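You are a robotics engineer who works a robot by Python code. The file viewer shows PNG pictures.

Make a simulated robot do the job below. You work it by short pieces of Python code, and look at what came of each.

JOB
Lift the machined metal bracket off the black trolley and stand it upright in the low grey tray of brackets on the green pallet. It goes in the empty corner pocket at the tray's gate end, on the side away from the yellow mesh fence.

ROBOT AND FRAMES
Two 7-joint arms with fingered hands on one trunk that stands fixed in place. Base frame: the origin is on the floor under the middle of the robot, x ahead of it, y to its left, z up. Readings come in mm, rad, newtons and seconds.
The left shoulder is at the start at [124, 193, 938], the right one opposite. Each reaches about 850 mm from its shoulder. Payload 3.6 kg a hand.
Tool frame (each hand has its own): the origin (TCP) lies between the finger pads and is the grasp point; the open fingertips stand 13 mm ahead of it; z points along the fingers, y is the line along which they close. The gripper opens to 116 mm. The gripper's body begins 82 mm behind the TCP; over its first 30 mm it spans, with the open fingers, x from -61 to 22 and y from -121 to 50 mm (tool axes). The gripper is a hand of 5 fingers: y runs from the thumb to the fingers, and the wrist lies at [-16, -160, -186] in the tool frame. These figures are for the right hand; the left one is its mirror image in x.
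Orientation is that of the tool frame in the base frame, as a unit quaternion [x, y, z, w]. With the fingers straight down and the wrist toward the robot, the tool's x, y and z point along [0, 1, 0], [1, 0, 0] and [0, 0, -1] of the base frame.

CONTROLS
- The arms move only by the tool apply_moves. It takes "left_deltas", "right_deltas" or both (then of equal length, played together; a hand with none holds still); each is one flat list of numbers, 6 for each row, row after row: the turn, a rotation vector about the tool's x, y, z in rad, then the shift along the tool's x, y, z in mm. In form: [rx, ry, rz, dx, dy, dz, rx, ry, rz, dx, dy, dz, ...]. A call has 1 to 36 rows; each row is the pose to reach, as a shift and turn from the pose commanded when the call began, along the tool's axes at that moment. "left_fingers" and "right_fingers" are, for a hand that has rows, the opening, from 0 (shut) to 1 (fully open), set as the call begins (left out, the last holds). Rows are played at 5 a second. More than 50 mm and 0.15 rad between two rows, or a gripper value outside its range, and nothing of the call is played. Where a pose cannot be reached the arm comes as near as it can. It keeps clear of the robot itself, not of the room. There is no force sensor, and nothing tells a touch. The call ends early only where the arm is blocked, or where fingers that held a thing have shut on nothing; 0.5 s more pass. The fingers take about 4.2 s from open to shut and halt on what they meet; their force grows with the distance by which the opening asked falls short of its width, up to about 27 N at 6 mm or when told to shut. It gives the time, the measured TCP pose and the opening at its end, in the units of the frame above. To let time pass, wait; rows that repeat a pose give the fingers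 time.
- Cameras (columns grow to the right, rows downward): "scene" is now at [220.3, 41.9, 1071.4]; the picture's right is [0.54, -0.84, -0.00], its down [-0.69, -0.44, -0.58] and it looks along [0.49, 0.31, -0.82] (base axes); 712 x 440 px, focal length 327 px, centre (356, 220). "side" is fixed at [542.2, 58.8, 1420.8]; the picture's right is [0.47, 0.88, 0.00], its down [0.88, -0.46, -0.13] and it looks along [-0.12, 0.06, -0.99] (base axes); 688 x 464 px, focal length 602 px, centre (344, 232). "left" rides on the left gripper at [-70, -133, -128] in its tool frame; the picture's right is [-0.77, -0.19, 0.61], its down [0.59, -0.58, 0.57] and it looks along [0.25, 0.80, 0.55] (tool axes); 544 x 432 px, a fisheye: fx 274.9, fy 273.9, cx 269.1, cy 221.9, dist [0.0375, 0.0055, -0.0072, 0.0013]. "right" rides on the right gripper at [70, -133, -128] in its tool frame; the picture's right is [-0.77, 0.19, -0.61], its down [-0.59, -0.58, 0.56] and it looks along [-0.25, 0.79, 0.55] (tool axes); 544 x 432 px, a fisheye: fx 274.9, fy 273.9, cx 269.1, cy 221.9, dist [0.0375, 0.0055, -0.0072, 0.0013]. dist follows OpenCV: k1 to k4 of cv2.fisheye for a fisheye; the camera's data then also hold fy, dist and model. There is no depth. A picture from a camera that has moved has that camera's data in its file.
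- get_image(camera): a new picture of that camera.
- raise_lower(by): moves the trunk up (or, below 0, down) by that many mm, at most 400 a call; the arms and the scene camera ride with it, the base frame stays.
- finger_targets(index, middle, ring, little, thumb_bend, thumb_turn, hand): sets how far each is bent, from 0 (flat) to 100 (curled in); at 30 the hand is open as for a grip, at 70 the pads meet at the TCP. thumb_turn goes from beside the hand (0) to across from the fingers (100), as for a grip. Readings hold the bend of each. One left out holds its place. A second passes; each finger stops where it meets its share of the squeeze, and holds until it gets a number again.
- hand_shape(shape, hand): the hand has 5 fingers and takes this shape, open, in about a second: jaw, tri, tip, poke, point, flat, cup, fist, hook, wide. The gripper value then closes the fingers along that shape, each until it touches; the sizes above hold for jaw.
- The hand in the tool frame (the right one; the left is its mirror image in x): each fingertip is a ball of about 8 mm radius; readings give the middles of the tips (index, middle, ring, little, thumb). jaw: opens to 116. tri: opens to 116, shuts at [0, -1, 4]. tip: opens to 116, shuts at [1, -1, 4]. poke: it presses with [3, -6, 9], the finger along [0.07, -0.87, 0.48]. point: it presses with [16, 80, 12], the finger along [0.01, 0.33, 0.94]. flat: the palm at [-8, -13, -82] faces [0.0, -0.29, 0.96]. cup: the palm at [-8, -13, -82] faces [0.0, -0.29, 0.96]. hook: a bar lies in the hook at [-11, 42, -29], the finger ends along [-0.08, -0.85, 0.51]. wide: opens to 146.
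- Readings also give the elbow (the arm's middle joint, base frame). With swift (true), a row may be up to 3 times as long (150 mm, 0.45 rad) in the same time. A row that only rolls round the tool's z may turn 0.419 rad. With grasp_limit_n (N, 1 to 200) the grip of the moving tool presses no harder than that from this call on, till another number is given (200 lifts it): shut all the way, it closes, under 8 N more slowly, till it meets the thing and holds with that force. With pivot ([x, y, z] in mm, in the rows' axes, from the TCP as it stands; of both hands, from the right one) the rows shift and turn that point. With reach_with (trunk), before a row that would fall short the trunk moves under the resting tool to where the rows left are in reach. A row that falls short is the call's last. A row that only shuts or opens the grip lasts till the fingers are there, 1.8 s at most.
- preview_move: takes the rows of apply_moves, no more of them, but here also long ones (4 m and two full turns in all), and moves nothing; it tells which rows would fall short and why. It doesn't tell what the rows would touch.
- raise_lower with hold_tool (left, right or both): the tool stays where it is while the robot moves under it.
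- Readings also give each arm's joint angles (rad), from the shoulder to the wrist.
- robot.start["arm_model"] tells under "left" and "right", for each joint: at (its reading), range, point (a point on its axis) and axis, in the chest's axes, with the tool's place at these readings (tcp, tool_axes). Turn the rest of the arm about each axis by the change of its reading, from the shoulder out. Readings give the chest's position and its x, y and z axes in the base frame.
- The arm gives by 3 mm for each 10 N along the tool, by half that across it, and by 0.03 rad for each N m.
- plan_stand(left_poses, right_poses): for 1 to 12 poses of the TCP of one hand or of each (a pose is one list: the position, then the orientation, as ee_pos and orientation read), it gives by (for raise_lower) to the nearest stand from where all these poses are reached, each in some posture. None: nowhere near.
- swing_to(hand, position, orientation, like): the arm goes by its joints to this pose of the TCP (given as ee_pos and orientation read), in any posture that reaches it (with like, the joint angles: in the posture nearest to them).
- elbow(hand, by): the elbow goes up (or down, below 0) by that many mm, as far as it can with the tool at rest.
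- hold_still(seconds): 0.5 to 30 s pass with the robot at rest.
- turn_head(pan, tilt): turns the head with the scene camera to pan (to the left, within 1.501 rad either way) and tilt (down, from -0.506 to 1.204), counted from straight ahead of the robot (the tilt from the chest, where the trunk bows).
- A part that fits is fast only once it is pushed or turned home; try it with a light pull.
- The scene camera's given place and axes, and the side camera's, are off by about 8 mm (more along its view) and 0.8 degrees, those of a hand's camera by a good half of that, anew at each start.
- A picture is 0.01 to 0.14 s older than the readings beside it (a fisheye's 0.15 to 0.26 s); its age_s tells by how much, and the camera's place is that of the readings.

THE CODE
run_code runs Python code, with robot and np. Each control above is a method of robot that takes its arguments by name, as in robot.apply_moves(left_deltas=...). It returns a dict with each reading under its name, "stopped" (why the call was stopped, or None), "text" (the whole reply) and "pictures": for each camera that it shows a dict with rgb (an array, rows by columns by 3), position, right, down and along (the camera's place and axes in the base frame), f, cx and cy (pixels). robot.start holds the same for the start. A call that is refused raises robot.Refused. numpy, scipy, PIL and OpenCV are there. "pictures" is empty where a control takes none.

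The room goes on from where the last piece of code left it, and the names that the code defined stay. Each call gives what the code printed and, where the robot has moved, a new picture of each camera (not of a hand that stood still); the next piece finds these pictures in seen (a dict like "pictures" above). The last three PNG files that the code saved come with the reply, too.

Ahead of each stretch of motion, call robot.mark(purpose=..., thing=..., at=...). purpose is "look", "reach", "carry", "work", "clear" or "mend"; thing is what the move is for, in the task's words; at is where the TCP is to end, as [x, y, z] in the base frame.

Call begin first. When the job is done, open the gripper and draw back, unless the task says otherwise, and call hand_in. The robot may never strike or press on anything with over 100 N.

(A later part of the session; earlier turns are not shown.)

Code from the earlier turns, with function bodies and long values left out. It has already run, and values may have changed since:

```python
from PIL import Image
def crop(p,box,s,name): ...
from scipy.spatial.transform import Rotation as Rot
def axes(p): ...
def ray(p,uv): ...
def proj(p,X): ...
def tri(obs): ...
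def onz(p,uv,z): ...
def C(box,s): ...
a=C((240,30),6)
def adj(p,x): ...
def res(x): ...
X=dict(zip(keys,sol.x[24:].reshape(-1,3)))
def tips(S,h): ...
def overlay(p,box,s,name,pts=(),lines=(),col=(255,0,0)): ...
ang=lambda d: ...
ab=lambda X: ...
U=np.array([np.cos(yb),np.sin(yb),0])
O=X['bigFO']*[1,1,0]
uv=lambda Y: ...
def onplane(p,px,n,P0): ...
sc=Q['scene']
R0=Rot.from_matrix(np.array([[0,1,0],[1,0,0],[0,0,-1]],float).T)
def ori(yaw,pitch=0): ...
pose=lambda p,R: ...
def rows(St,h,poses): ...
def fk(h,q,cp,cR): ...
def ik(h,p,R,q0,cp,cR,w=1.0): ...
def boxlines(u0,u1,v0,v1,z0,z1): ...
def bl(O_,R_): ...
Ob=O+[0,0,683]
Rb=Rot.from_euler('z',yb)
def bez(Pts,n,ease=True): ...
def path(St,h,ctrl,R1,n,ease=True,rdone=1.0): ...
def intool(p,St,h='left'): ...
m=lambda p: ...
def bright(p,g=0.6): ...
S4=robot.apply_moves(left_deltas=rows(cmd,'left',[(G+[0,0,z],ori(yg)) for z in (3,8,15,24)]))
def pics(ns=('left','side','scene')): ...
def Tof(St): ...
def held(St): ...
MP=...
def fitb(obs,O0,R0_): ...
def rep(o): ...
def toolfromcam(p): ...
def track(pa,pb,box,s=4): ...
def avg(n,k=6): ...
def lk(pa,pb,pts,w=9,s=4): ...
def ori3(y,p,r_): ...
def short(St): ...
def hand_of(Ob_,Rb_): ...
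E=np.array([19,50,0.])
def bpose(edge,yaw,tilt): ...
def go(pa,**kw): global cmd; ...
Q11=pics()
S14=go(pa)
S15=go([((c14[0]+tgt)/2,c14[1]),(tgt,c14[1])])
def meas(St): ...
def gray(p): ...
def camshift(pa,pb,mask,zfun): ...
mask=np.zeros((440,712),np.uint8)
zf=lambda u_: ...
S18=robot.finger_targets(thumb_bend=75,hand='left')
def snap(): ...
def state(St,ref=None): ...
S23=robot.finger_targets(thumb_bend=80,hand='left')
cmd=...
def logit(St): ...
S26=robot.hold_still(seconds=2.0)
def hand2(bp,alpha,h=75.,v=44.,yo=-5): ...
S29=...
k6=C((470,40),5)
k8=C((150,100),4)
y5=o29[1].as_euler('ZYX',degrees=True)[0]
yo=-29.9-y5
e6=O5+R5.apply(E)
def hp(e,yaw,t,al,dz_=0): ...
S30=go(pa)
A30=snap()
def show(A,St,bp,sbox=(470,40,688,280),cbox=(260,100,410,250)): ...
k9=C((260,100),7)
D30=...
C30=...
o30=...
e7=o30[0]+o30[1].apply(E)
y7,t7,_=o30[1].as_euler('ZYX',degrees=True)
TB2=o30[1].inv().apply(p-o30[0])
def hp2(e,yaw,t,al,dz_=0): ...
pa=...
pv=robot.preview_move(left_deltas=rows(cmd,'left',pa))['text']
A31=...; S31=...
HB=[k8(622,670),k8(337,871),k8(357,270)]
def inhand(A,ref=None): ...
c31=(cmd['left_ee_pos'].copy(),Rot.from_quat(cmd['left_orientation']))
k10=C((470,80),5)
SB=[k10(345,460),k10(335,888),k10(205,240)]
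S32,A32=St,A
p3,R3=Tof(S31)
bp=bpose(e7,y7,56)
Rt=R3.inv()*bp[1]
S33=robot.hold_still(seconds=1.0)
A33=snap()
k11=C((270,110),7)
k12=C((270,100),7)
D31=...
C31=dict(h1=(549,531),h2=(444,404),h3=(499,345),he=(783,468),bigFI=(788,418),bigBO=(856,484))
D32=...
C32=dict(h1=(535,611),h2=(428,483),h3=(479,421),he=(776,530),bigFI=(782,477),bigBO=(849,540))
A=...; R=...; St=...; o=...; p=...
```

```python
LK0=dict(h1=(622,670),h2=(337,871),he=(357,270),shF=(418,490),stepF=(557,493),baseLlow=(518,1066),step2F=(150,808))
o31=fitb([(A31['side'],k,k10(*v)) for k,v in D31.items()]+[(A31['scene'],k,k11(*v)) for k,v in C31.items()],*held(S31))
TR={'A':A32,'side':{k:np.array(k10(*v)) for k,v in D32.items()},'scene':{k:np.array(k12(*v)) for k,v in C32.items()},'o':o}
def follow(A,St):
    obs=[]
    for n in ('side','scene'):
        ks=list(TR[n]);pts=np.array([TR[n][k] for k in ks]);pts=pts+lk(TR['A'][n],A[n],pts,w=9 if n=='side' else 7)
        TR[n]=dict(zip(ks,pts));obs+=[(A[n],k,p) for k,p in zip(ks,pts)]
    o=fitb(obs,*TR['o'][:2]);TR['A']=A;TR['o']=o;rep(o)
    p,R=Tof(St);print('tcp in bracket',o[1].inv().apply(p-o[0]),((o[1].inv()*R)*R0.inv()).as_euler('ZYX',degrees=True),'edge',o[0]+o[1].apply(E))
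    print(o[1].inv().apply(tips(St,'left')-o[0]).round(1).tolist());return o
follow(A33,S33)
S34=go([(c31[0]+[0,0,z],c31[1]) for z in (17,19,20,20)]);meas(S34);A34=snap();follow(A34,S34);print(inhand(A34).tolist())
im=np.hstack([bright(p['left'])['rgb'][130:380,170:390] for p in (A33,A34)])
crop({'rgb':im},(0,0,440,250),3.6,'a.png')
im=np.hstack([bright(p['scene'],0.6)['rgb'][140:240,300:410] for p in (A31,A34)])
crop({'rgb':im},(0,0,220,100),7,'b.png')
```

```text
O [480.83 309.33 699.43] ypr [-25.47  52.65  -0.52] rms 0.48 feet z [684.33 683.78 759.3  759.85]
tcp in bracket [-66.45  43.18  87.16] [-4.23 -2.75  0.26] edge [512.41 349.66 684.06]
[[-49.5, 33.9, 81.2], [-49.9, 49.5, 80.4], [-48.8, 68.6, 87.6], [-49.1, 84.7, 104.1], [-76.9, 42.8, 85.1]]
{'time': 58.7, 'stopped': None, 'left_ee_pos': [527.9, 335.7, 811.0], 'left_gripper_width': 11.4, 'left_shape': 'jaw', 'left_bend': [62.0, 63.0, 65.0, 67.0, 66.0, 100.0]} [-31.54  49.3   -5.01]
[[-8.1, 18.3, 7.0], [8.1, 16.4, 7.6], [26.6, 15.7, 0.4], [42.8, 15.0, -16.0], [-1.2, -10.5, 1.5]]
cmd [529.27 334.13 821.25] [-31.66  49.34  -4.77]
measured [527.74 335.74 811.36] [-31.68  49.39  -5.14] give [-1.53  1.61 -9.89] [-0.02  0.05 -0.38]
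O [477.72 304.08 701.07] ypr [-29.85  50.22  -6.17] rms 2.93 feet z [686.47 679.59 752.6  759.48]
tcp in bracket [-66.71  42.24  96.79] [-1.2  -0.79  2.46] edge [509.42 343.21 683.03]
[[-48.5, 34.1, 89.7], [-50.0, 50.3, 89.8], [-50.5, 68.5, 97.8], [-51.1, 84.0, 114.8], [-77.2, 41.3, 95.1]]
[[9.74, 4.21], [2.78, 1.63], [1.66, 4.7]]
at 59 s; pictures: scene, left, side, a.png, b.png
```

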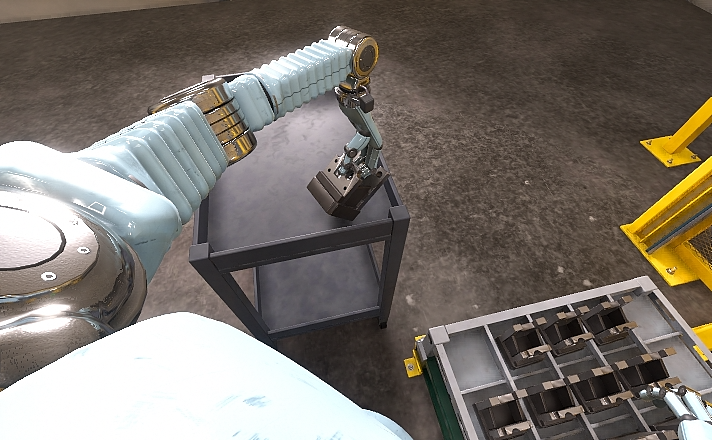

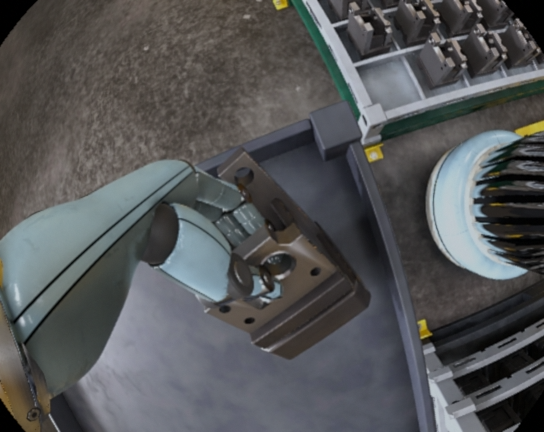

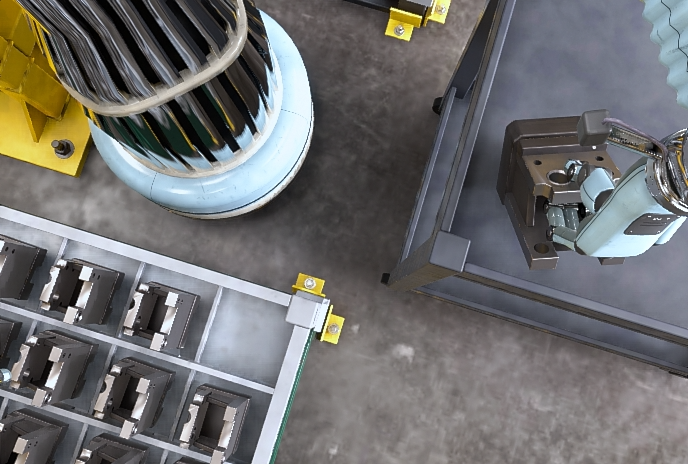

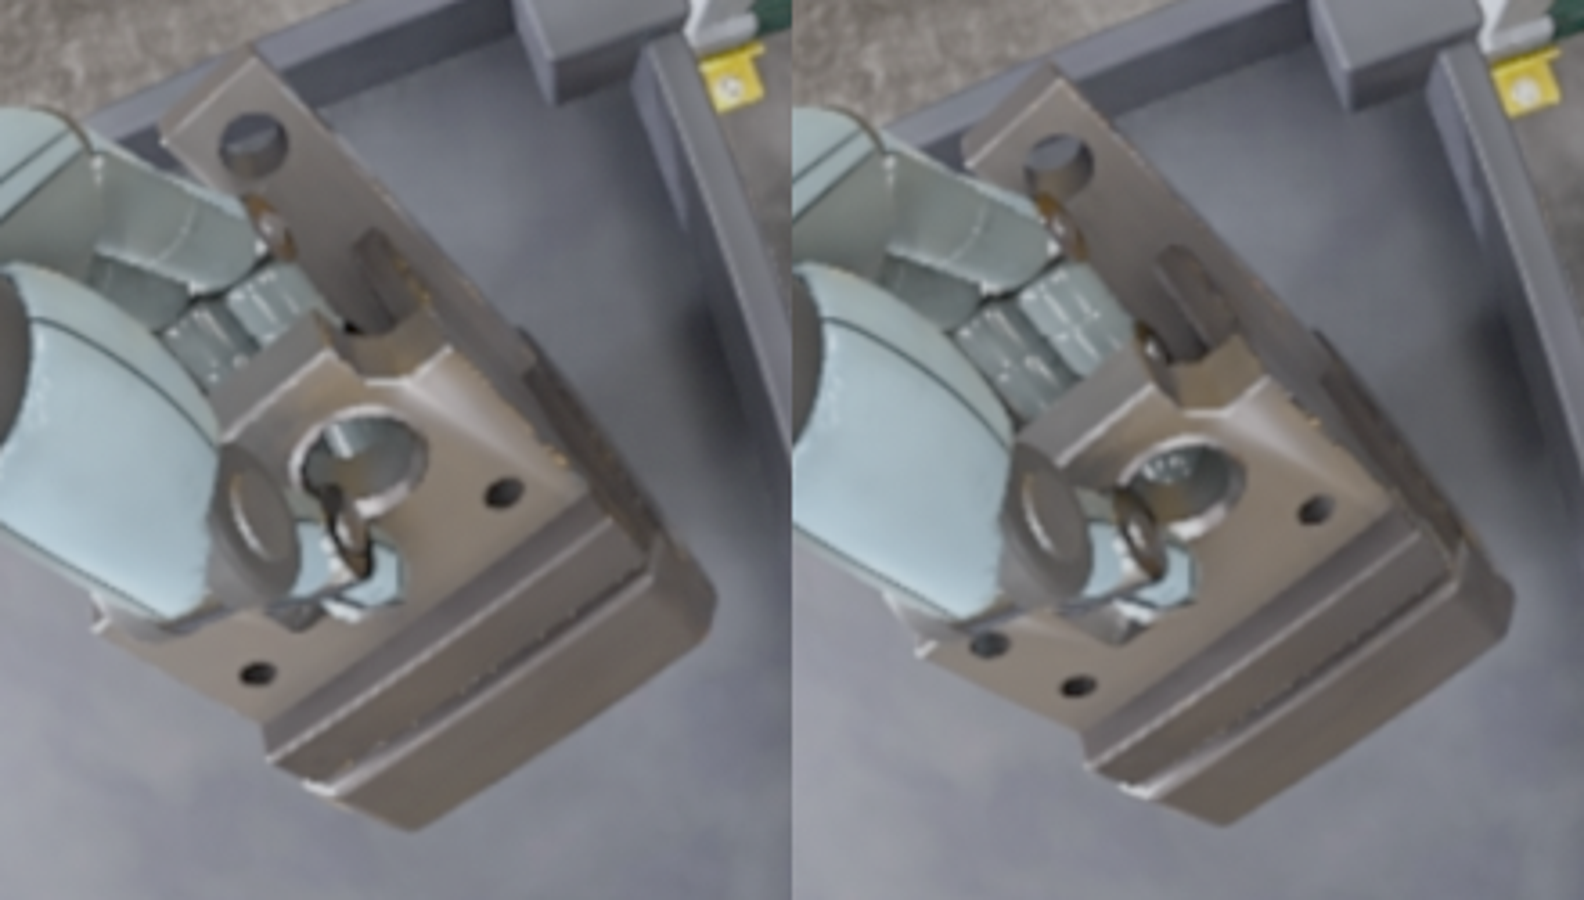

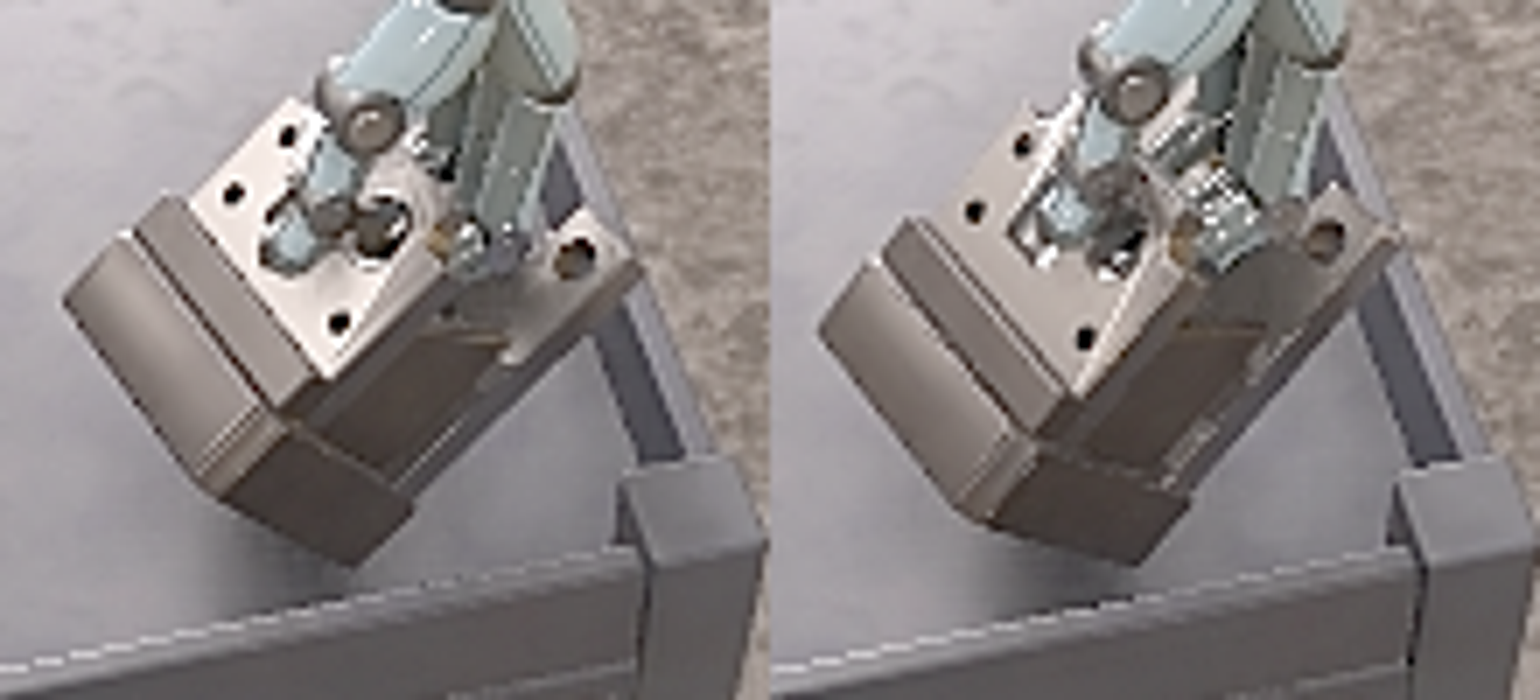

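```python
def jac(St):
    q=np.array(St['left_joint angles']);cp=np.array(St['chest position']);cR=np.array(St['chest axes']).T
    p0,R0_,_=fk('left',q,cp,cR);J=np.zeros((6,7))
    for i in range(7):
        d=np.zeros(7);d[i]=1e-4;p,R,_=fk('left',q+d,cp,cR);J[:3,i]=(p-p0)/1e-4/1000;J[3:,i]=(R*R0_.inv()).as_rotvec()/1e-4
    return J
def defl(dp,ecmd,de): return np.r_[np.array(dp)/1000,(ori3(*(np.array(ecmd)+de))*ori3(*ecmd).inv()).as_rotvec()]
E1=[-12.29,9.82,-3.0];E3=[-31.66,49.34,-4.77];E2=[-11.84,-15,0]
ed1=np.array([592.3,320.2,683.]);ed2=np.array([512,350.5,683.])
CASES=[('14',S14,defl([-6.0,0,-9.4],E1,[.17,.67,.04]),ed1,-5,8.1),('15',S15,defl([-8.15,-.1,-2.15],E1,[.23,.33,.18]),ed1,-5,6.1),
('30',S30,defl([.64,-2.22,-.41],[-30.14,19.95,-1.38],[.18,-2.07,.44]),ed2,-26,22.8),('31',S31,defl([.02,.12,-3.81],E3,[.2,.79,-.11]),ed2,-26,56.2),
('32a',S32,defl([-2.65,2.03,-9.27],E3,[.17,.7,-.14]),ed2,-26,54.8),('33',S33,defl([-3.11,2.5,-10.52],E3,[-.29,.39,-.65]),ed2,-26,52.5),('34',S34,defl([-1.53,1.61,-9.89],E3,[-.02,.05,-.38]),ed2,-26,50.3)]
OTH=[('4',S4,defl([-1.7,-1.6,-8.8],[-5.5,0,0],[.14,.39,-.1])),('26',S26,defl([-1.3,-1.4,-11.8],E2,[0,1.24,-.37])),('z9',S26,defl([.33,-1.9,-9],E2,[.03,.84,-.31])),('18',S18,defl([-4.3,.35,-3.2],E2,[.08,.52,-.16])),('23',S23,defl([-1.97,-.82,-1.24],E2,[.05,.22,-.12])),('29',S29,defl([1.76,-3.66,-.85],[-30,-8,0],[.22,-.4,.07]))]
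base=np.r_[-.0007,-.0005,0,0,0,0.002]
def wrench(St,d,k1_,k2_,s=1):
    R=Rot.from_quat(St['left_orientation']).as_matrix();Cm=np.zeros((6,6));Cm[:3,:3]=s*R@np.diag([.15e-3,.15e-3,.3e-3])@R.T;Cm[3:,3:]=s*np.eye(3)*.03
    J=JJ[id(St)];Cm+=J@np.diag([1/k1_]*4+[1/k2_]*3)@J.T;return -np.linalg.solve(Cm,d-base)
JJ={id(c[1]):jac(c[1]) for c in CASES+OTH}
for k1_,k2_ in ((1e9,1e9),(1e9,185),(3000,300),(1500,300),(1500,150),(800,300),(800,150),(400,150),(400,80)):
    out=[]
    for n,St,d,ed,yw,t in CASES:
        w=wrench(St,d,k1_,k2_);Rz=Rot.from_euler('z',yw,degrees=True);u_,v_=Rz.apply([1,0,0]),Rz.apply([0,1,0])
        M=(np.cross((np.array(St['left_ee_pos'])-ed)/1000,w[:3])+w[3:])@v_;xc=44.6*np.cos(np.radians(t))-47*np.sin(np.radians(t))
        out.append('%s H%.0f V%.0f M%.2f W%.0f'%(n,w[:3]@u_,w[2],M,M*1000/xc))
    print(k1_,k2_,' | '.join(out));print('     ',[(n,wrench(St,d,k1_,k2_)[:3].round(0).tolist()) for n,St,d in OTH])
for St in (S30,S31,S32,S33,S34): print(St['chest position'],1e3*Rot.from_matrix(np.array(St['chest axes']).T).as_rotvec(),St['left_joint angles'])
```

```text
1000000000.0 1000000000.0 14 H29 V29 M5.25 W140 | 15 H48 V3 M6.32 W161 | 30 H-13 V3 M-0.01 W-1 | 31 H-8 V21 M-1.86 W131 | 32a H-2 V44 M-1.40 W111 | 33 H-1 V50 M-1.26 W124 | 34 H-8 V49 M-2.13 W278
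      [('4', [7.0, 7.0, 29.0]), ('26', [13.0, 4.0, 42.0]), ('z9', [0.0, 8.0, 31.0]), ('18', [26.0, -6.0, 14.0]), ('23', [9.0, 2.0, 5.0]), ('29', [-16.0, 21.0, 1.0])]
1000000000.0 185 14 H4 V23 M2.17 W58 | 15 H21 V-3 M3.11 W79 | 30 H-4 V4 M0.79 W35 | 31 H-3 V18 M-1.33 W93 | 32a H2 V41 M-0.98 W77 | 33 H4 V47 M-0.79 W77 | 34 H0 V44 M-1.13 W148
      [('4', [-8.0, 5.0, 24.0]), ('26', [-9.0, 2.0, 26.0]), ('z9', [-14.0, 5.0, 21.0]), ('18', [12.0, -6.0, 4.0]), ('23', [4.0, 0.0, 2.0]), ('29', [-13.0, 14.0, 5.0])]
3000 300 14 H5 V17 M1.87 W50 | 15 H23 V-4 M3.11 W79 | 30 H-4 V4 M0.79 W35 | 31 H-5 V14 M-1.39 W98 | 32a H-2 V30 M-1.16 W91 | 33 H-2 V34 M-1.00 W99 | 34 H-4 V33 M-1.35 W176
      [('4', [-7.0, 3.0, 20.0]), ('26', [-10.0, 2.0, 23.0]), ('z9', [-13.0, 4.0, 19.0]), ('18', [10.0, -3.0, 3.0]), ('23', [3.0, 1.0, 1.0]), ('29', [-10.0, 10.0, 5.0])]
1500 300 14 H3 V14 M1.43 W38 | 15 H21 V-6 M2.77 W71 | 30 H-3 V3 M0.87 W38 | 31 H-5 V12 M-1.38 W97 | 32a H-4 V24 M-1.22 W96 | 33 H-4 V28 M-1.09 W107 | 34 H-6 V27 M-1.38 W180
      [('4', [-8.0, 2.0, 17.0]), ('26', [-12.0, 1.0, 20.0]), ('z9', [-14.0, 2.0, 17.0]), ('18', [8.0, -2.0, 2.0]), ('23', [3.0, 0.0, 1.0]), ('29', [-8.0, 7.0, 5.0])]
1500 150 14 H1 V14 M1.19 W32 | 15 H17 V-5 M2.40 W61 | 30 H-2 V3 M0.95 W42 | 31 H-4 V10 M-1.22 W85 | 32a H-2 V23 M-0.99 W78 | 33 H-1 V25 M-0.83 W81 | 34 H-3 V25 M-1.03 W135
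      [('4', [-9.0, 2.0, 17.0]), ('26', [-13.0, 1.0, 19.0]), ('z9', [-15.0, 3.0, 16.0]), ('18', [7.0, -2.0, 1.0]), ('23', [2.0, 0.0, 1.0]), ('29', [-8.0, 7.0, 5.0])]
800 300 14 H2 V10 M1.02 W27 | 15 H19 V-7 M2.41 W61 | 30 H-2 V3 M0.95 W41 | 31 H-6 V10 M-1.37 W96 | 32a H-6 V20 M-1.28 W101 | 33 H-6 V22 M-1.17 W115 | 34 H-8 V22 M-1.41 W184
      [('4', [-9.0, 1.0, 14.0]), ('26', [-12.0, 1.0, 17.0]), ('z9', [-14.0, 1.0, 15.0]), ('18', [6.0, -1.0, 1.0]), ('23', [2.0, 0.0, 0.0]), ('29', [-7.0, 5.0, 4.0])]
800 150 14 H1 V10 M0.90 W24 | 15 H16 V-6 M2.16 W55 | 30 H-1 V3 M1.00 W43 | 31 H-4 V8 M-1.19 W84 | 32a H-3 V17 M-1.02 W80 | 33 H-3 V20 M-0.87 W86 | 34 H-5 V19 M-1.04 W135
      [('4', [-9.0, 1.0, 14.0]), ('26', [-13.0, 1.0, 16.0]), ('z9', [-14.0, 2.0, 14.0]), ('18', [6.0, -1.0, 0.0]), ('23', [2.0, 0.0, 0.0]), ('29', [-6.0, 5.0, 4.0])]
400 150 14 H-0 V7 M0.62 W16 | 15 H14 V-6 M1.83 W46 | 30 H-0 V2 M1.05 W46 | 31 H-5 V7 M-1.17 W82 | 32a H-5 V13 M-1.05 W82 | 33 H-5 V15 M-0.91 W90 | 34 H-6 V15 M-1.04 W136
      [('4', [-8.0, 1.0, 11.0]), ('26', [-12.0, 0.0, 13.0]), ('z9', [-12.0, 1.0, 11.0]), ('18', [4.0, -1.0, -0.0]), ('23', [1.0, 0.0, 0.0]), ('29', [-5.0, 3.0, 4.0])]
400 80 14 H-1 V7 M0.58 W16 | 15 H11 V-5 M1.69 W43 | 30 H0 V2 M1.06 W46 | 31 H-3 V6 M-1.04 W73 | 32a H-3 V11 M-0.84 W66 | 33 H-3 V13 M-0.69 W68 | 34 H-3 V12 M-0.76 W100
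      [('4', [-8.0, 1.0, 11.0]), ('26', [-12.0, 0.0, 13.0]), ('z9', [-12.0, 1.0, 11.0]), ('18', [4.0, -1.0, -0.0]), ('23', [1.0, 0.0, 0.0]), ('29', [-5.0, 3.0, 4.0])]
[23.8, -0.6, 1205.6] [-0.15 81.29 -1.4 ] [0.209, 1.086, -0.257, 1.602, 1.285, -0.984, -0.374]
[26.5, 0.7, 1205.6] [-0.45 82.89 -0.65] [0.913, 0.782, -0.656, 0.92, 1.11, -1.529, -0.333]
[27.3, 1.8, 1205.3] [-1.8  83.4   0.25] [0.899, 0.808, -0.641, 0.972, 1.121, -1.548, -0.319]
[27.5, 1.9, 1205.3] [-1.9 83.5 -0.1] [0.899, 0.808, -0.641, 0.97, 1.121, -1.55, -0.319]
[27.3, 1.8, 1205.4] [-1.8  83.3  -0.05] [0.901, 0.815, -0.635, 0.99, 1.122, -1.559, -0.309]
at 59 s; pictures: none, as the robot has not moved
```

```python
robot.mark(purpose='mend',thing='machined metal bracket',at=[float(v) for v in c31[0]+[0,0,10]])
Uy=Rot.from_euler('z',-26,degrees=True).apply([1,0,0]);Vy=np.cross([0,0,1],Uy)
S35=go([(c31[0]+[0,0,z]-Uy*du,c31[1]) for z,du in ((16,1),(12,2),(10,2),(10,2))]);meas(S35);A35=snap()
crop(bright(A35['side'],0.9),(470,80,688,300),5,'b.png')
crop(bright(A35['scene'],0.8),(270,100,420,250),7,'c.png')
crop(bright(A35['left']),(150,100,430,380),4,'a.png')
```

```text
{'time': 59.6, 'stopped': None, 'left_ee_pos': [527.7, 334.5, 809.7], 'left_gripper_width': 11.0, 'left_shape': 'jaw', 'left_bend': [63.0, 64.0, 65.0, 68.0, 66.0, 100.0]} [-31.25  49.18  -4.48]
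[[-8.5, 16.7, 6.1], [8.0, 15.9, 6.5], [27.0, 15.2, 0.3], [42.8, 15.0, -16.0], [-0.1, -11.1, 1.8]]
cmd [527.47 335.01 811.25] [-31.66  49.34  -4.77]
measured [528.44 335.05 809.4 ] [-31.35  49.22  -4.58] give [ 0.96  0.04 -1.85] [ 0.31 -0.12  0.18]
at 60 s; pictures: scene, side, b.png, c.png, a.png
```

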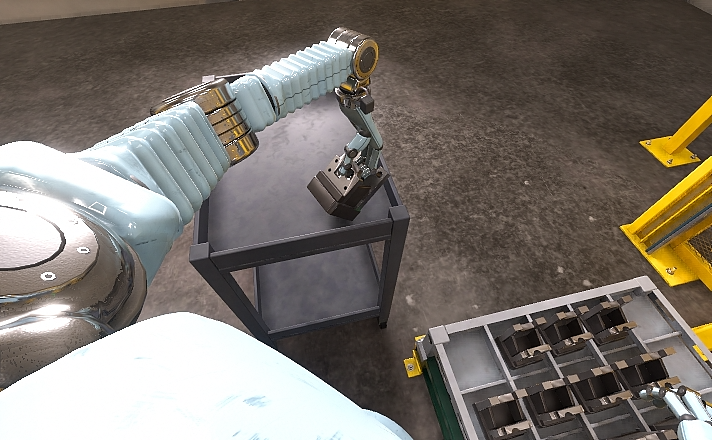

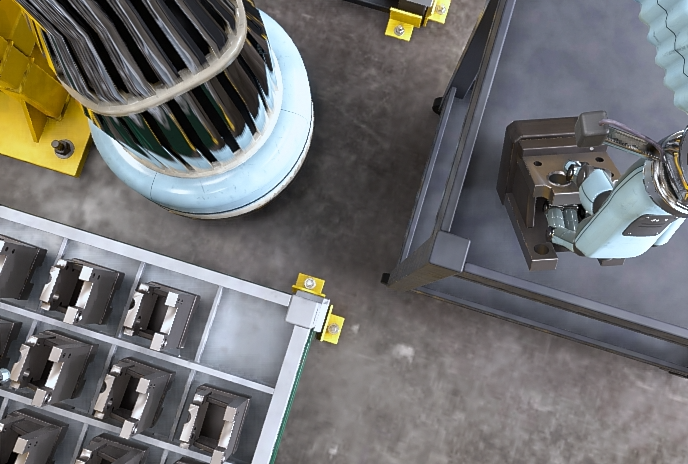

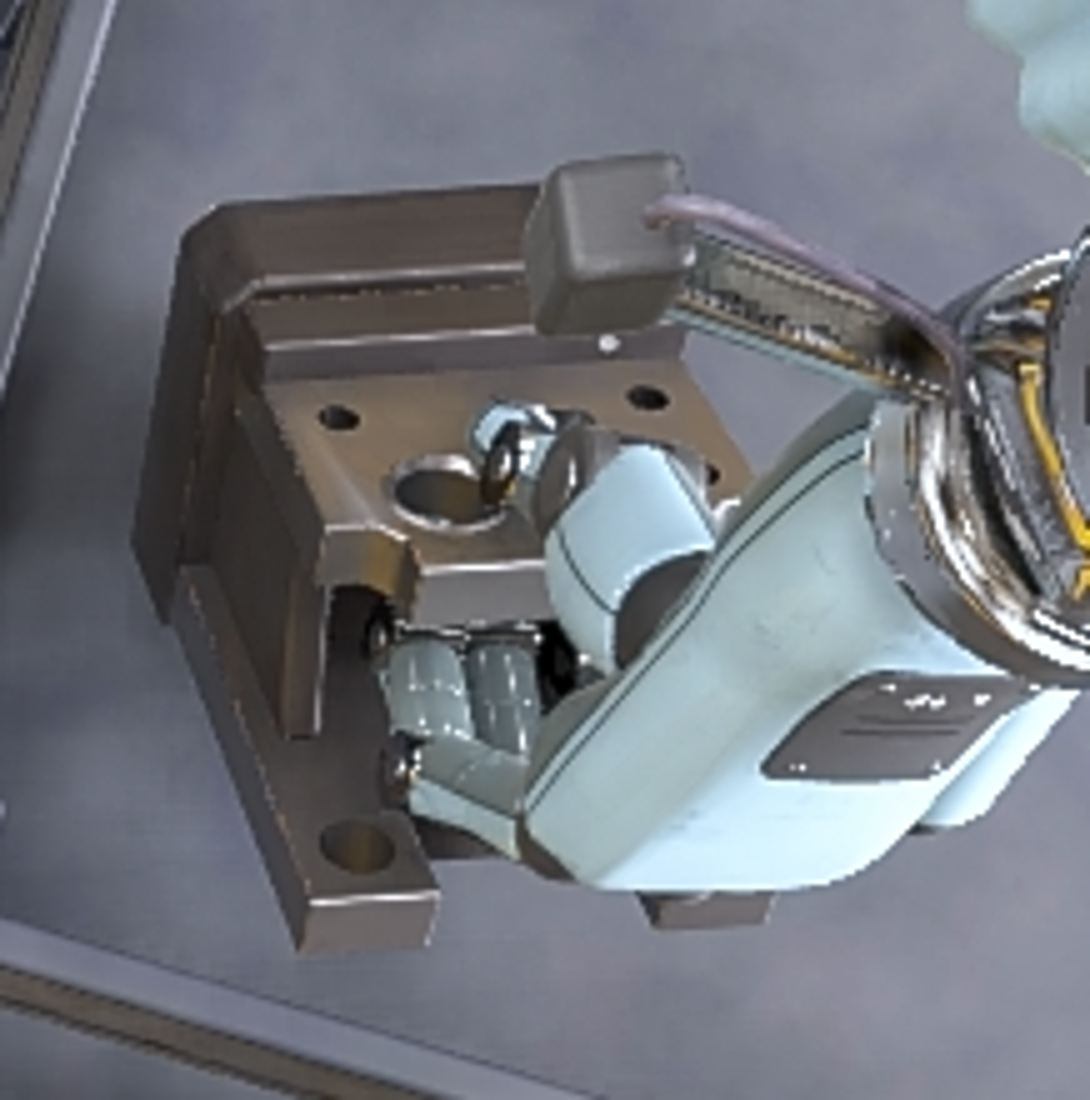

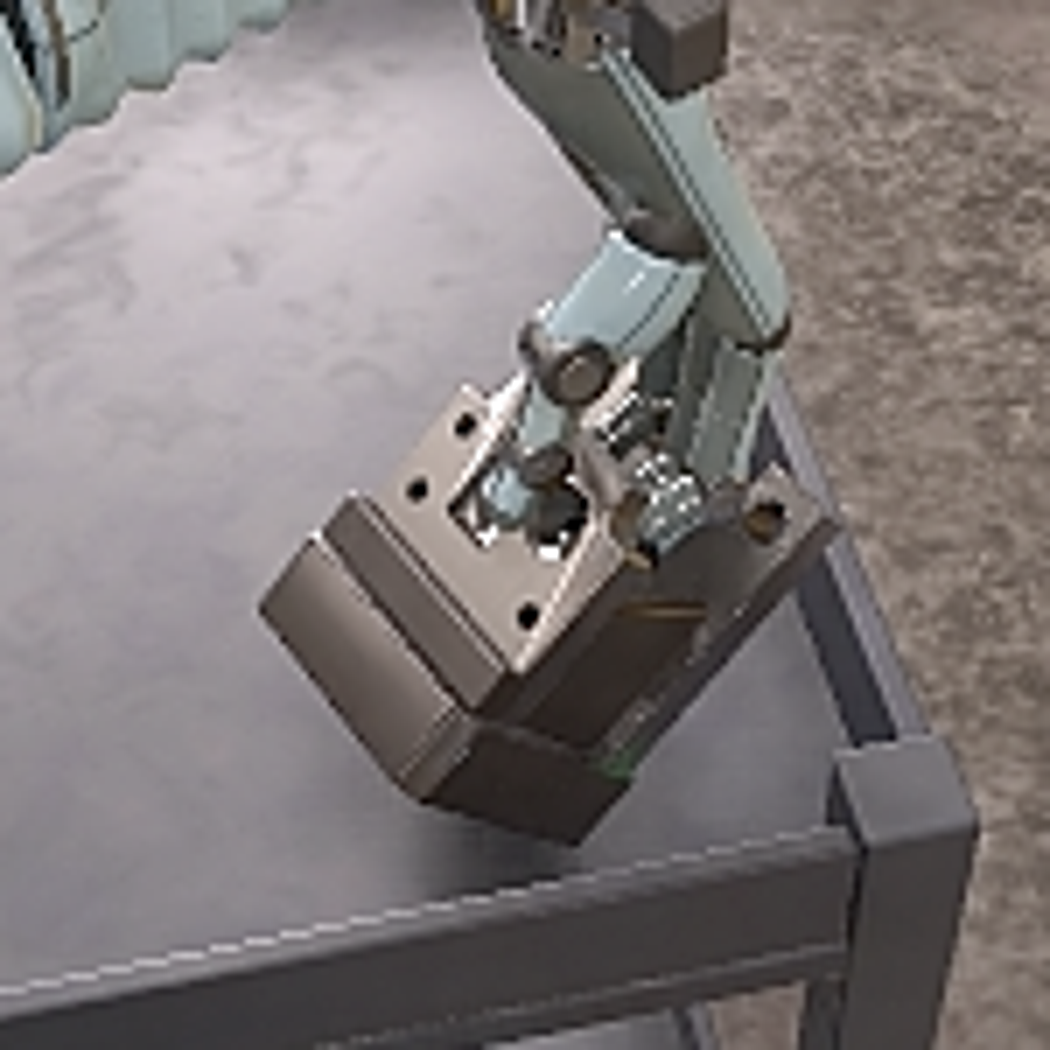

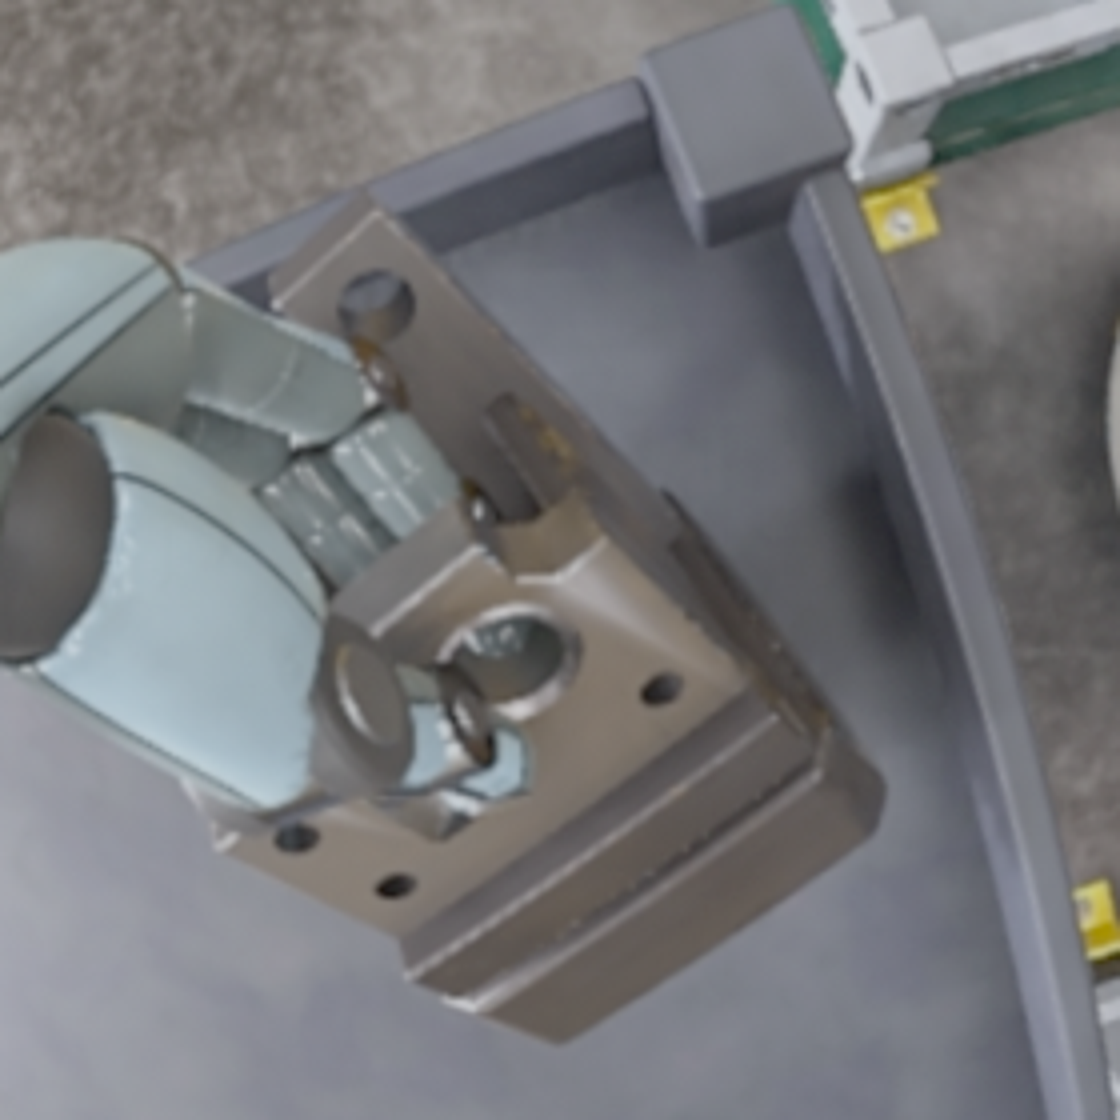

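```python
A36=snap()
for n in ('left','side','scene'):
    im=Image.fromarray(bright(A36[n])['rgb'] if n=='left' else A36[n]['rgb']); im=im.resize((im.width*2,im.height*2),Image.BICUBIC); im.save(n+'_f.png')
```

```text
at 60 s; pictures: left_f.png, side_f.png, scene_f.png
```

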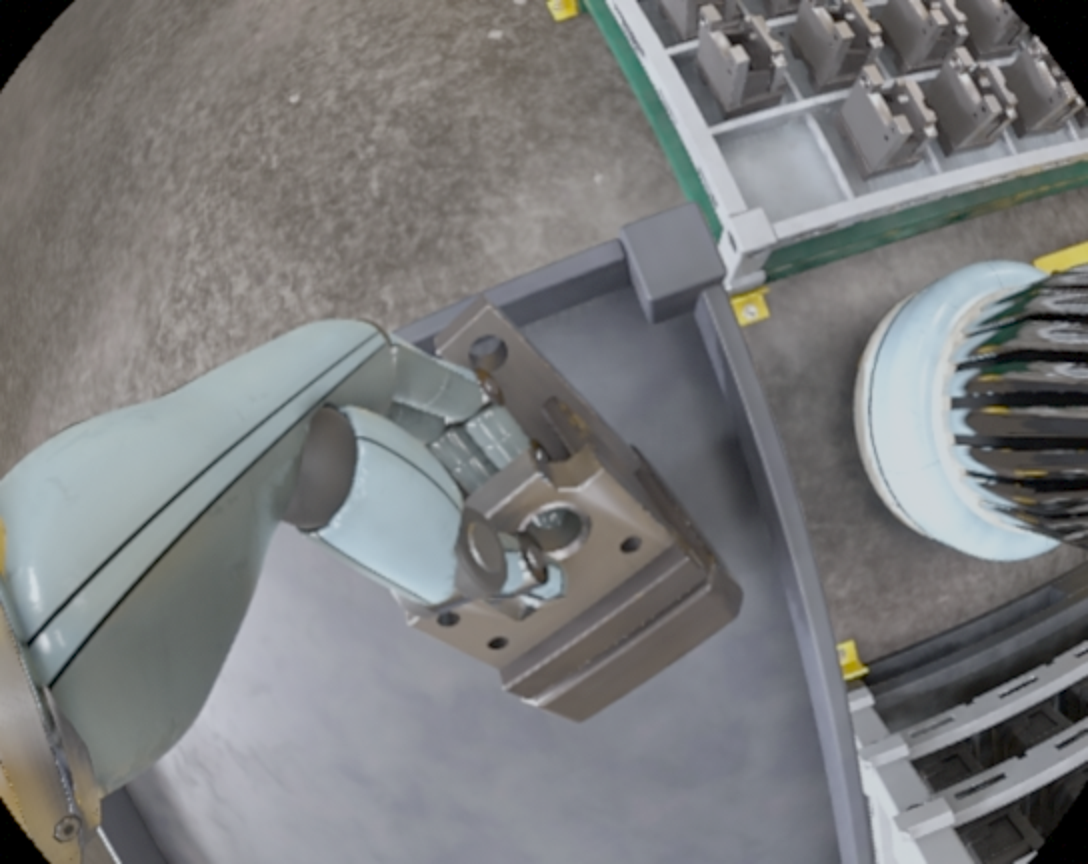

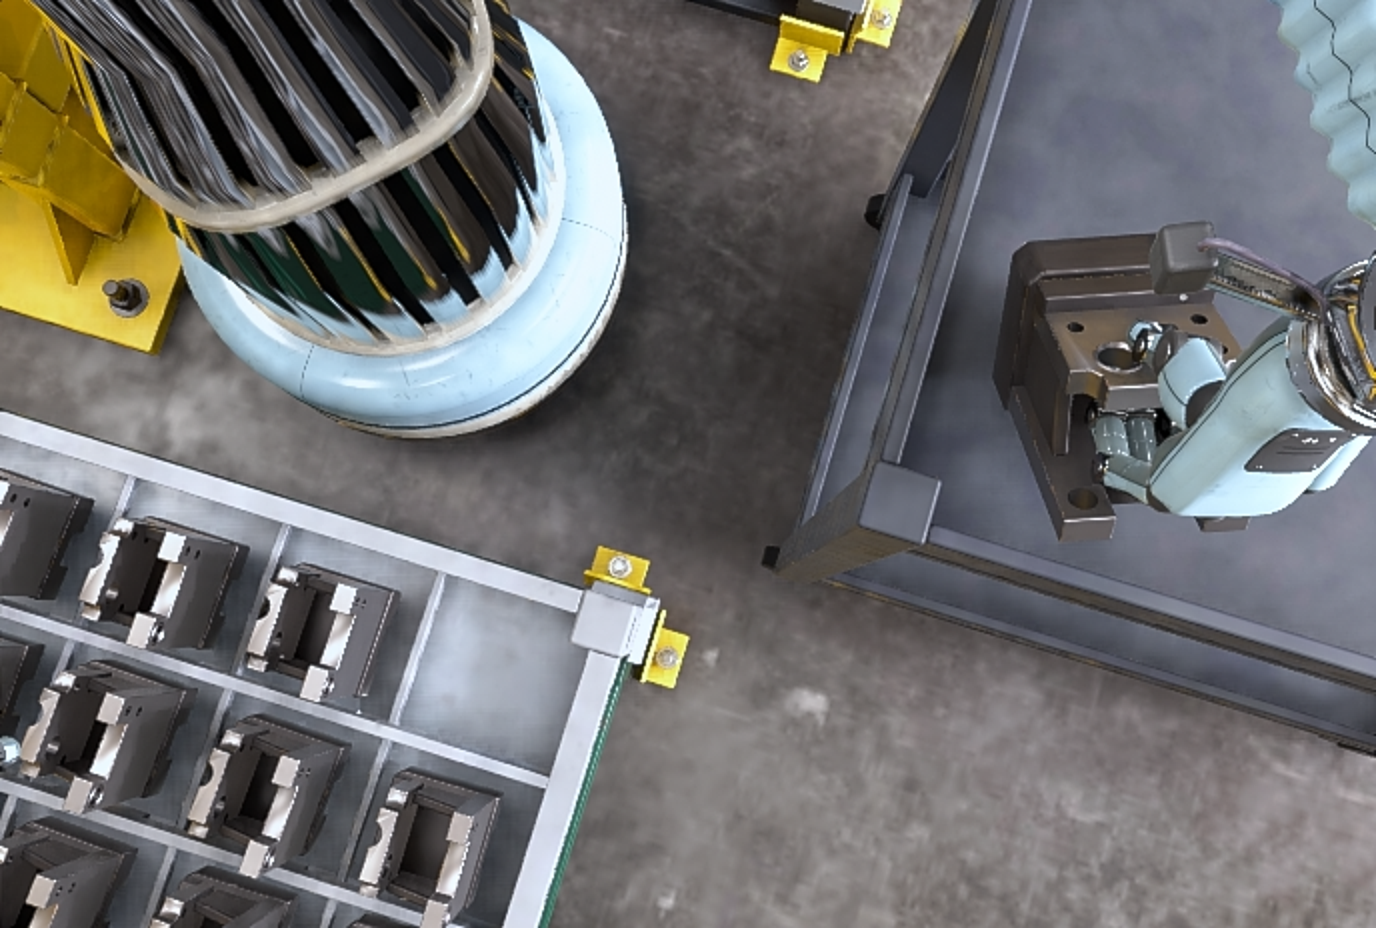

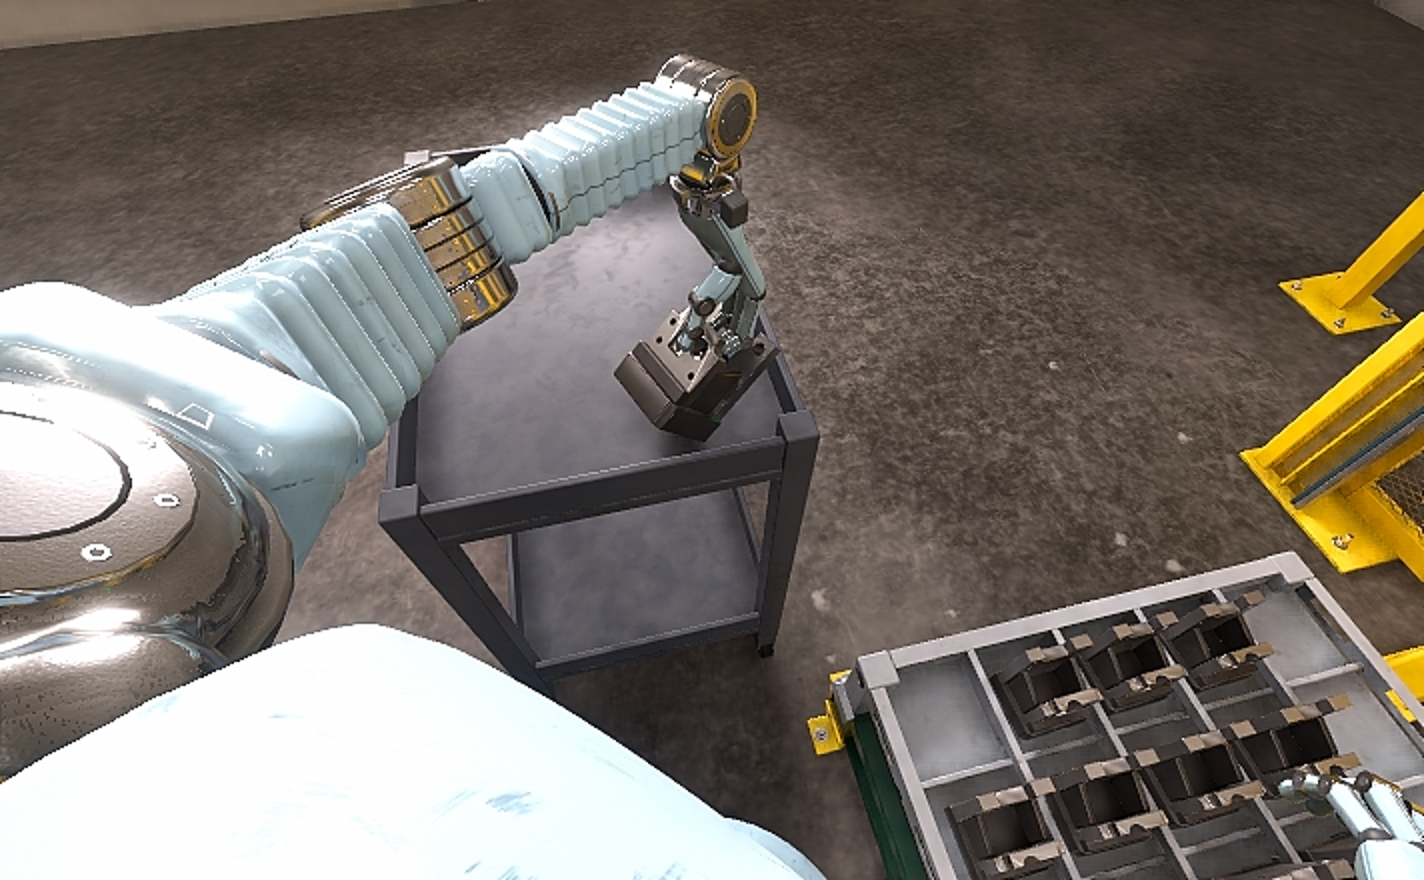

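```python
crop(bright(A36['left']),(130,130,330,330),6,'a.png')
crop(bright(A36['side'],1.0),(510,140,670,290),8,'b.png')
crop(bright(A36['scene'],0.8),(300,90,410,230),9,'c.png')
for i in range(1,36):
    S=globals().get('S%d'%i)
    if isinstance(S,dict) and 'left_bend' in S: print(i,S['left_shape'],S['left_bend'],S['left_fingertips'])
```

```text
1 jaw [30.0, 30.0, 30.0, 30.0, 30.0, 98.0] [[-9.4, 65.8, 4.7], [10.0, 66.5, 4.7], [28.0, 65.9, 0.7], [44.0, 65.7, -20.1], [-0.1, -66.2, 3.0]]
2 jaw [30.0, 30.0, 30.0, 28.0, 30.0, 98.0] [[-9.4, 65.8, 4.7], [10.0, 66.5, 4.7], [28.0, 65.9, 0.7], [43.9, 68.8, -21.5], [-0.1, -66.2, 3.0]]
3 fingers [42.0, 43.0, 44.0, 18.0, 37.0, 97.0] [[-17.0, 46.7, 9.4], [7.2, 47.3, 7.2], [27.1, 46.1, 3.4], [49.7, 74.5, -28.7], [-3.4, -53.2, 7.0]]
4 fingers [42.0, 44.0, 45.0, 17.0, 37.0, 97.0] [[-20.0, 45.8, 9.2], [6.0, 44.8, 8.7], [28.4, 45.3, 5.0], [50.4, 76.1, -29.1], [-3.7, -50.7, 8.4]]
5 jaw [37.0, 40.0, 41.0, 22.0, 38.0, 96.0] [[-21.4, 54.7, 8.8], [5.5, 51.7, 7.7], [29.0, 50.2, 5.7], [50.1, 72.0, -24.8], [-2.7, -58.8, 2.7]]
6 jaw [35.0, 40.0, 40.0, 31.0, 38.0, 98.0] [[-9.2, 58.3, 5.3], [9.7, 52.0, 4.4], [27.7, 52.0, -0.3], [43.7, 66.3, -18.9], [-0.6, -54.7, 4.3]]
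7 jaw [36.0, 40.0, 40.0, 31.0, 38.0, 98.0] [[-8.9, 56.9, 5.4], [10.4, 51.8, 5.2], [27.7, 52.0, -0.3], [43.7, 66.3, -18.9], [-0.1, -54.2, 4.0]]
8 fingers [38.0, 41.0, 42.0, 15.0, 39.0, 98.0] [[-9.2, 55.1, 6.8], [9.8, 50.2, 3.9], [36.8, 47.8, 1.0], [52.6, 77.9, -32.1], [-0.1, -54.2, 4.0]]
9 fingers [38.0, 41.0, 42.0, 15.0, 39.0, 98.0] [[-9.2, 55.1, 6.8], [9.8, 50.2, 3.9], [36.8, 47.8, 1.0], [52.6, 77.9, -32.1], [-1.8, -54.4, 4.4]]
10 jaw [32.0, 32.0, 32.0, 33.0, 0.0, 98.0] [[-9.2, 61.8, 4.8], [9.6, 61.4, 5.3], [27.5, 63.5, -0.2], [44.0, 63.0, -16.7], [-0.7, -62.6, 4.3]]
11 jaw [59.0, 58.0, 58.0, 58.0, 58.0, 100.0] [[-9.3, 24.5, 4.0], [10.1, 24.6, 4.1], [26.7, 25.5, 0.3], [44.6, 28.9, -16.6], [-0.4, -26.3, 4.8]]
12 jaw [59.0, 58.0, 58.0, 58.0, 58.0, 100.0] [[-9.1, 25.1, 4.6], [10.1, 24.6, 4.1], [26.7, 25.5, 0.3], [44.6, 28.9, -16.6], [-0.4, -26.3, 4.8]]
13 jaw [65.0, 66.0, 67.0, 68.0, 66.0, 100.0] [[-8.4, 15.1, 4.0], [10.1, 13.7, 3.9], [27.2, 13.6, -1.1], [44.1, 14.4, -16.5], [0.1, -14.6, 3.0]]
14 jaw [67.0, 68.0, 70.0, 70.0, 65.0, 100.0] [[-8.4, 11.3, 4.1], [10.1, 10.6, 4.1], [27.1, 7.9, 0.6], [43.3, 10.7, -16.6], [-0.6, -15.5, 2.6]]
15 jaw [68.0, 69.0, 70.0, 70.0, 65.0, 100.0] [[-7.9, 10.4, 5.1], [10.2, 10.2, 3.8], [26.4, 7.1, -2.0], [43.3, 10.7, -16.6], [-1.0, -17.3, 2.3]]
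16 jaw [68.0, 69.0, 70.0, 70.0, 65.0, 100.0] [[-7.9, 10.4, 5.1], [10.2, 10.2, 3.8], [26.7, 8.6, -0.8], [43.3, 10.7, -16.6], [-1.0, -17.3, 2.3]]
17 jaw [58.0, 58.0, 58.0, 58.0, 57.0, 100.0] [[-7.7, 25.3, 4.4], [10.3, 25.3, 3.9], [27.3, 25.9, -0.5], [42.9, 28.7, -16.5], [0.0, -27.7, 4.1]]
18 fingers [58.0, 58.0, 58.0, 58.0, 70.0, 100.0] [[-7.7, 25.3, 4.4], [10.3, 25.3, 3.9], [27.3, 25.9, -0.5], [42.9, 28.7, -16.5], [-1.8, -11.1, 3.6]]
19 fingers [58.0, 58.0, 58.0, 58.0, 61.0, 100.0] [[-7.7, 25.3, 4.4], [10.3, 25.3, 3.9], [27.3, 25.9, -0.5], [42.9, 28.7, -16.5], [-1.7, -9.9, 2.7]]
20 fingers [58.0, 58.0, 58.0, 58.0, 70.0, 100.0] [[-7.7, 25.3, 4.4], [10.3, 25.3, 3.9], [27.3, 25.9, -0.5], [42.9, 28.7, -16.5], [-2.3, -11.4, 4.6]]
21 fingers [58.0, 58.0, 58.0, 58.0, 70.0, 100.0] [[-7.7, 25.3, 4.4], [10.3, 25.3, 3.9], [27.3, 25.9, -0.5], [42.9, 28.7, -16.5], [-2.3, -11.4, 4.6]]
22 fingers [58.0, 58.0, 58.0, 58.0, 69.0, 100.0] [[-7.7, 25.3, 4.4], [10.3, 25.3, 3.9], [27.3, 25.9, -0.5], [42.9, 28.7, -16.5], [-0.6, -15.6, 5.2]]
23 fingers [58.0, 58.0, 58.0, 58.0, 61.0, 100.0] [[-7.7, 25.3, 4.4], [10.3, 25.3, 3.9], [27.3, 25.9, -0.5], [42.9, 28.7, -16.5], [-2.1, -13.6, 3.8]]
24 jaw [66.0, 67.0, 68.0, 68.0, 65.0, 100.0] [[-9.4, 13.6, 5.0], [9.0, 12.4, 4.6], [27.1, 12.1, 0.3], [44.3, 13.8, -16.9], [0.1, -15.2, 2.5]]
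25 jaw [66.0, 67.0, 68.0, 69.0, 65.0, 100.0] [[-9.4, 13.6, 5.0], [10.4, 12.5, 4.5], [27.1, 12.1, 0.3], [44.5, 13.3, -16.6], [0.1, -15.2, 2.5]]
26 jaw [66.0, 67.0, 68.0, 69.0, 66.0, 100.0] [[-10.1, 13.9, 4.7], [10.1, 12.6, 4.4], [27.5, 11.9, 0.1], [44.0, 12.9, -15.8], [0.1, -15.2, 2.5]]
27 jaw [62.0, 62.0, 62.0, 62.0, 61.0, 100.0] [[-9.2, 19.6, 4.5], [8.8, 20.7, 3.2], [26.2, 19.9, 0.3], [42.3, 23.7, -16.5], [0.7, -20.5, 5.0]]
28 jaw [67.0, 67.0, 67.0, 68.0, 66.0, 100.0] [[-8.9, 13.9, 4.8], [9.4, 12.4, 4.3], [27.2, 12.3, -0.3], [44.4, 14.7, -16.3], [0.8, -16.5, 4.0]]
29 jaw [66.0, 67.0, 67.0, 68.0, 66.0, 100.0] [[-8.9, 13.9, 4.8], [10.2, 12.4, 5.2], [27.4, 13.1, -0.3], [44.0, 14.3, -17.5], [0.2, -15.0, 3.3]]
30 jaw [65.0, 66.0, 67.0, 67.0, 66.0, 100.0] [[-8.4, 14.1, 6.4], [9.5, 12.8, 5.4], [27.4, 13.1, -0.3], [43.6, 15.0, -16.8], [-0.4, -12.6, 2.9]]
31 jaw [66.0, 67.0, 67.0, 68.0, 66.0, 100.0] [[-8.1, 12.7, 6.2], [9.3, 12.3, 4.8], [27.4, 13.1, -0.3], [43.6, 14.3, -15.9], [0.1, -14.2, 3.1]]
32 jaw [63.0, 63.0, 65.0, 67.0, 66.0, 100.0] [[-8.0, 17.3, 6.8], [7.5, 15.7, 7.6], [26.6, 16.0, -0.1], [42.8, 15.0, -16.0], [-1.2, -10.5, 1.5]]
33 jaw [63.0, 63.0, 65.0, 67.0, 66.0, 100.0] [[-8.0, 17.3, 6.8], [7.5, 15.7, 7.6], [26.6, 15.7, 0.4], [42.8, 15.0, -16.0], [-1.2, -10.5, 1.5]]
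34 jaw [62.0, 63.0, 65.0, 67.0, 66.0, 100.0] [[-8.1, 18.3, 7.0], [8.1, 16.4, 7.6], [26.6, 15.7, 0.4], [42.8, 15.0, -16.0], [-1.2, -10.5, 1.5]]
35 jaw [63.0, 64.0, 65.0, 68.0, 66.0, 100.0] [[-8.5, 16.7, 6.1], [8.0, 15.9, 6.5], [27.0, 15.2, 0.3], [42.8, 15.0, -16.0], [-0.1, -11.1, 1.8]]
at 60 s; pictures: a.png, b.png, c.png
```

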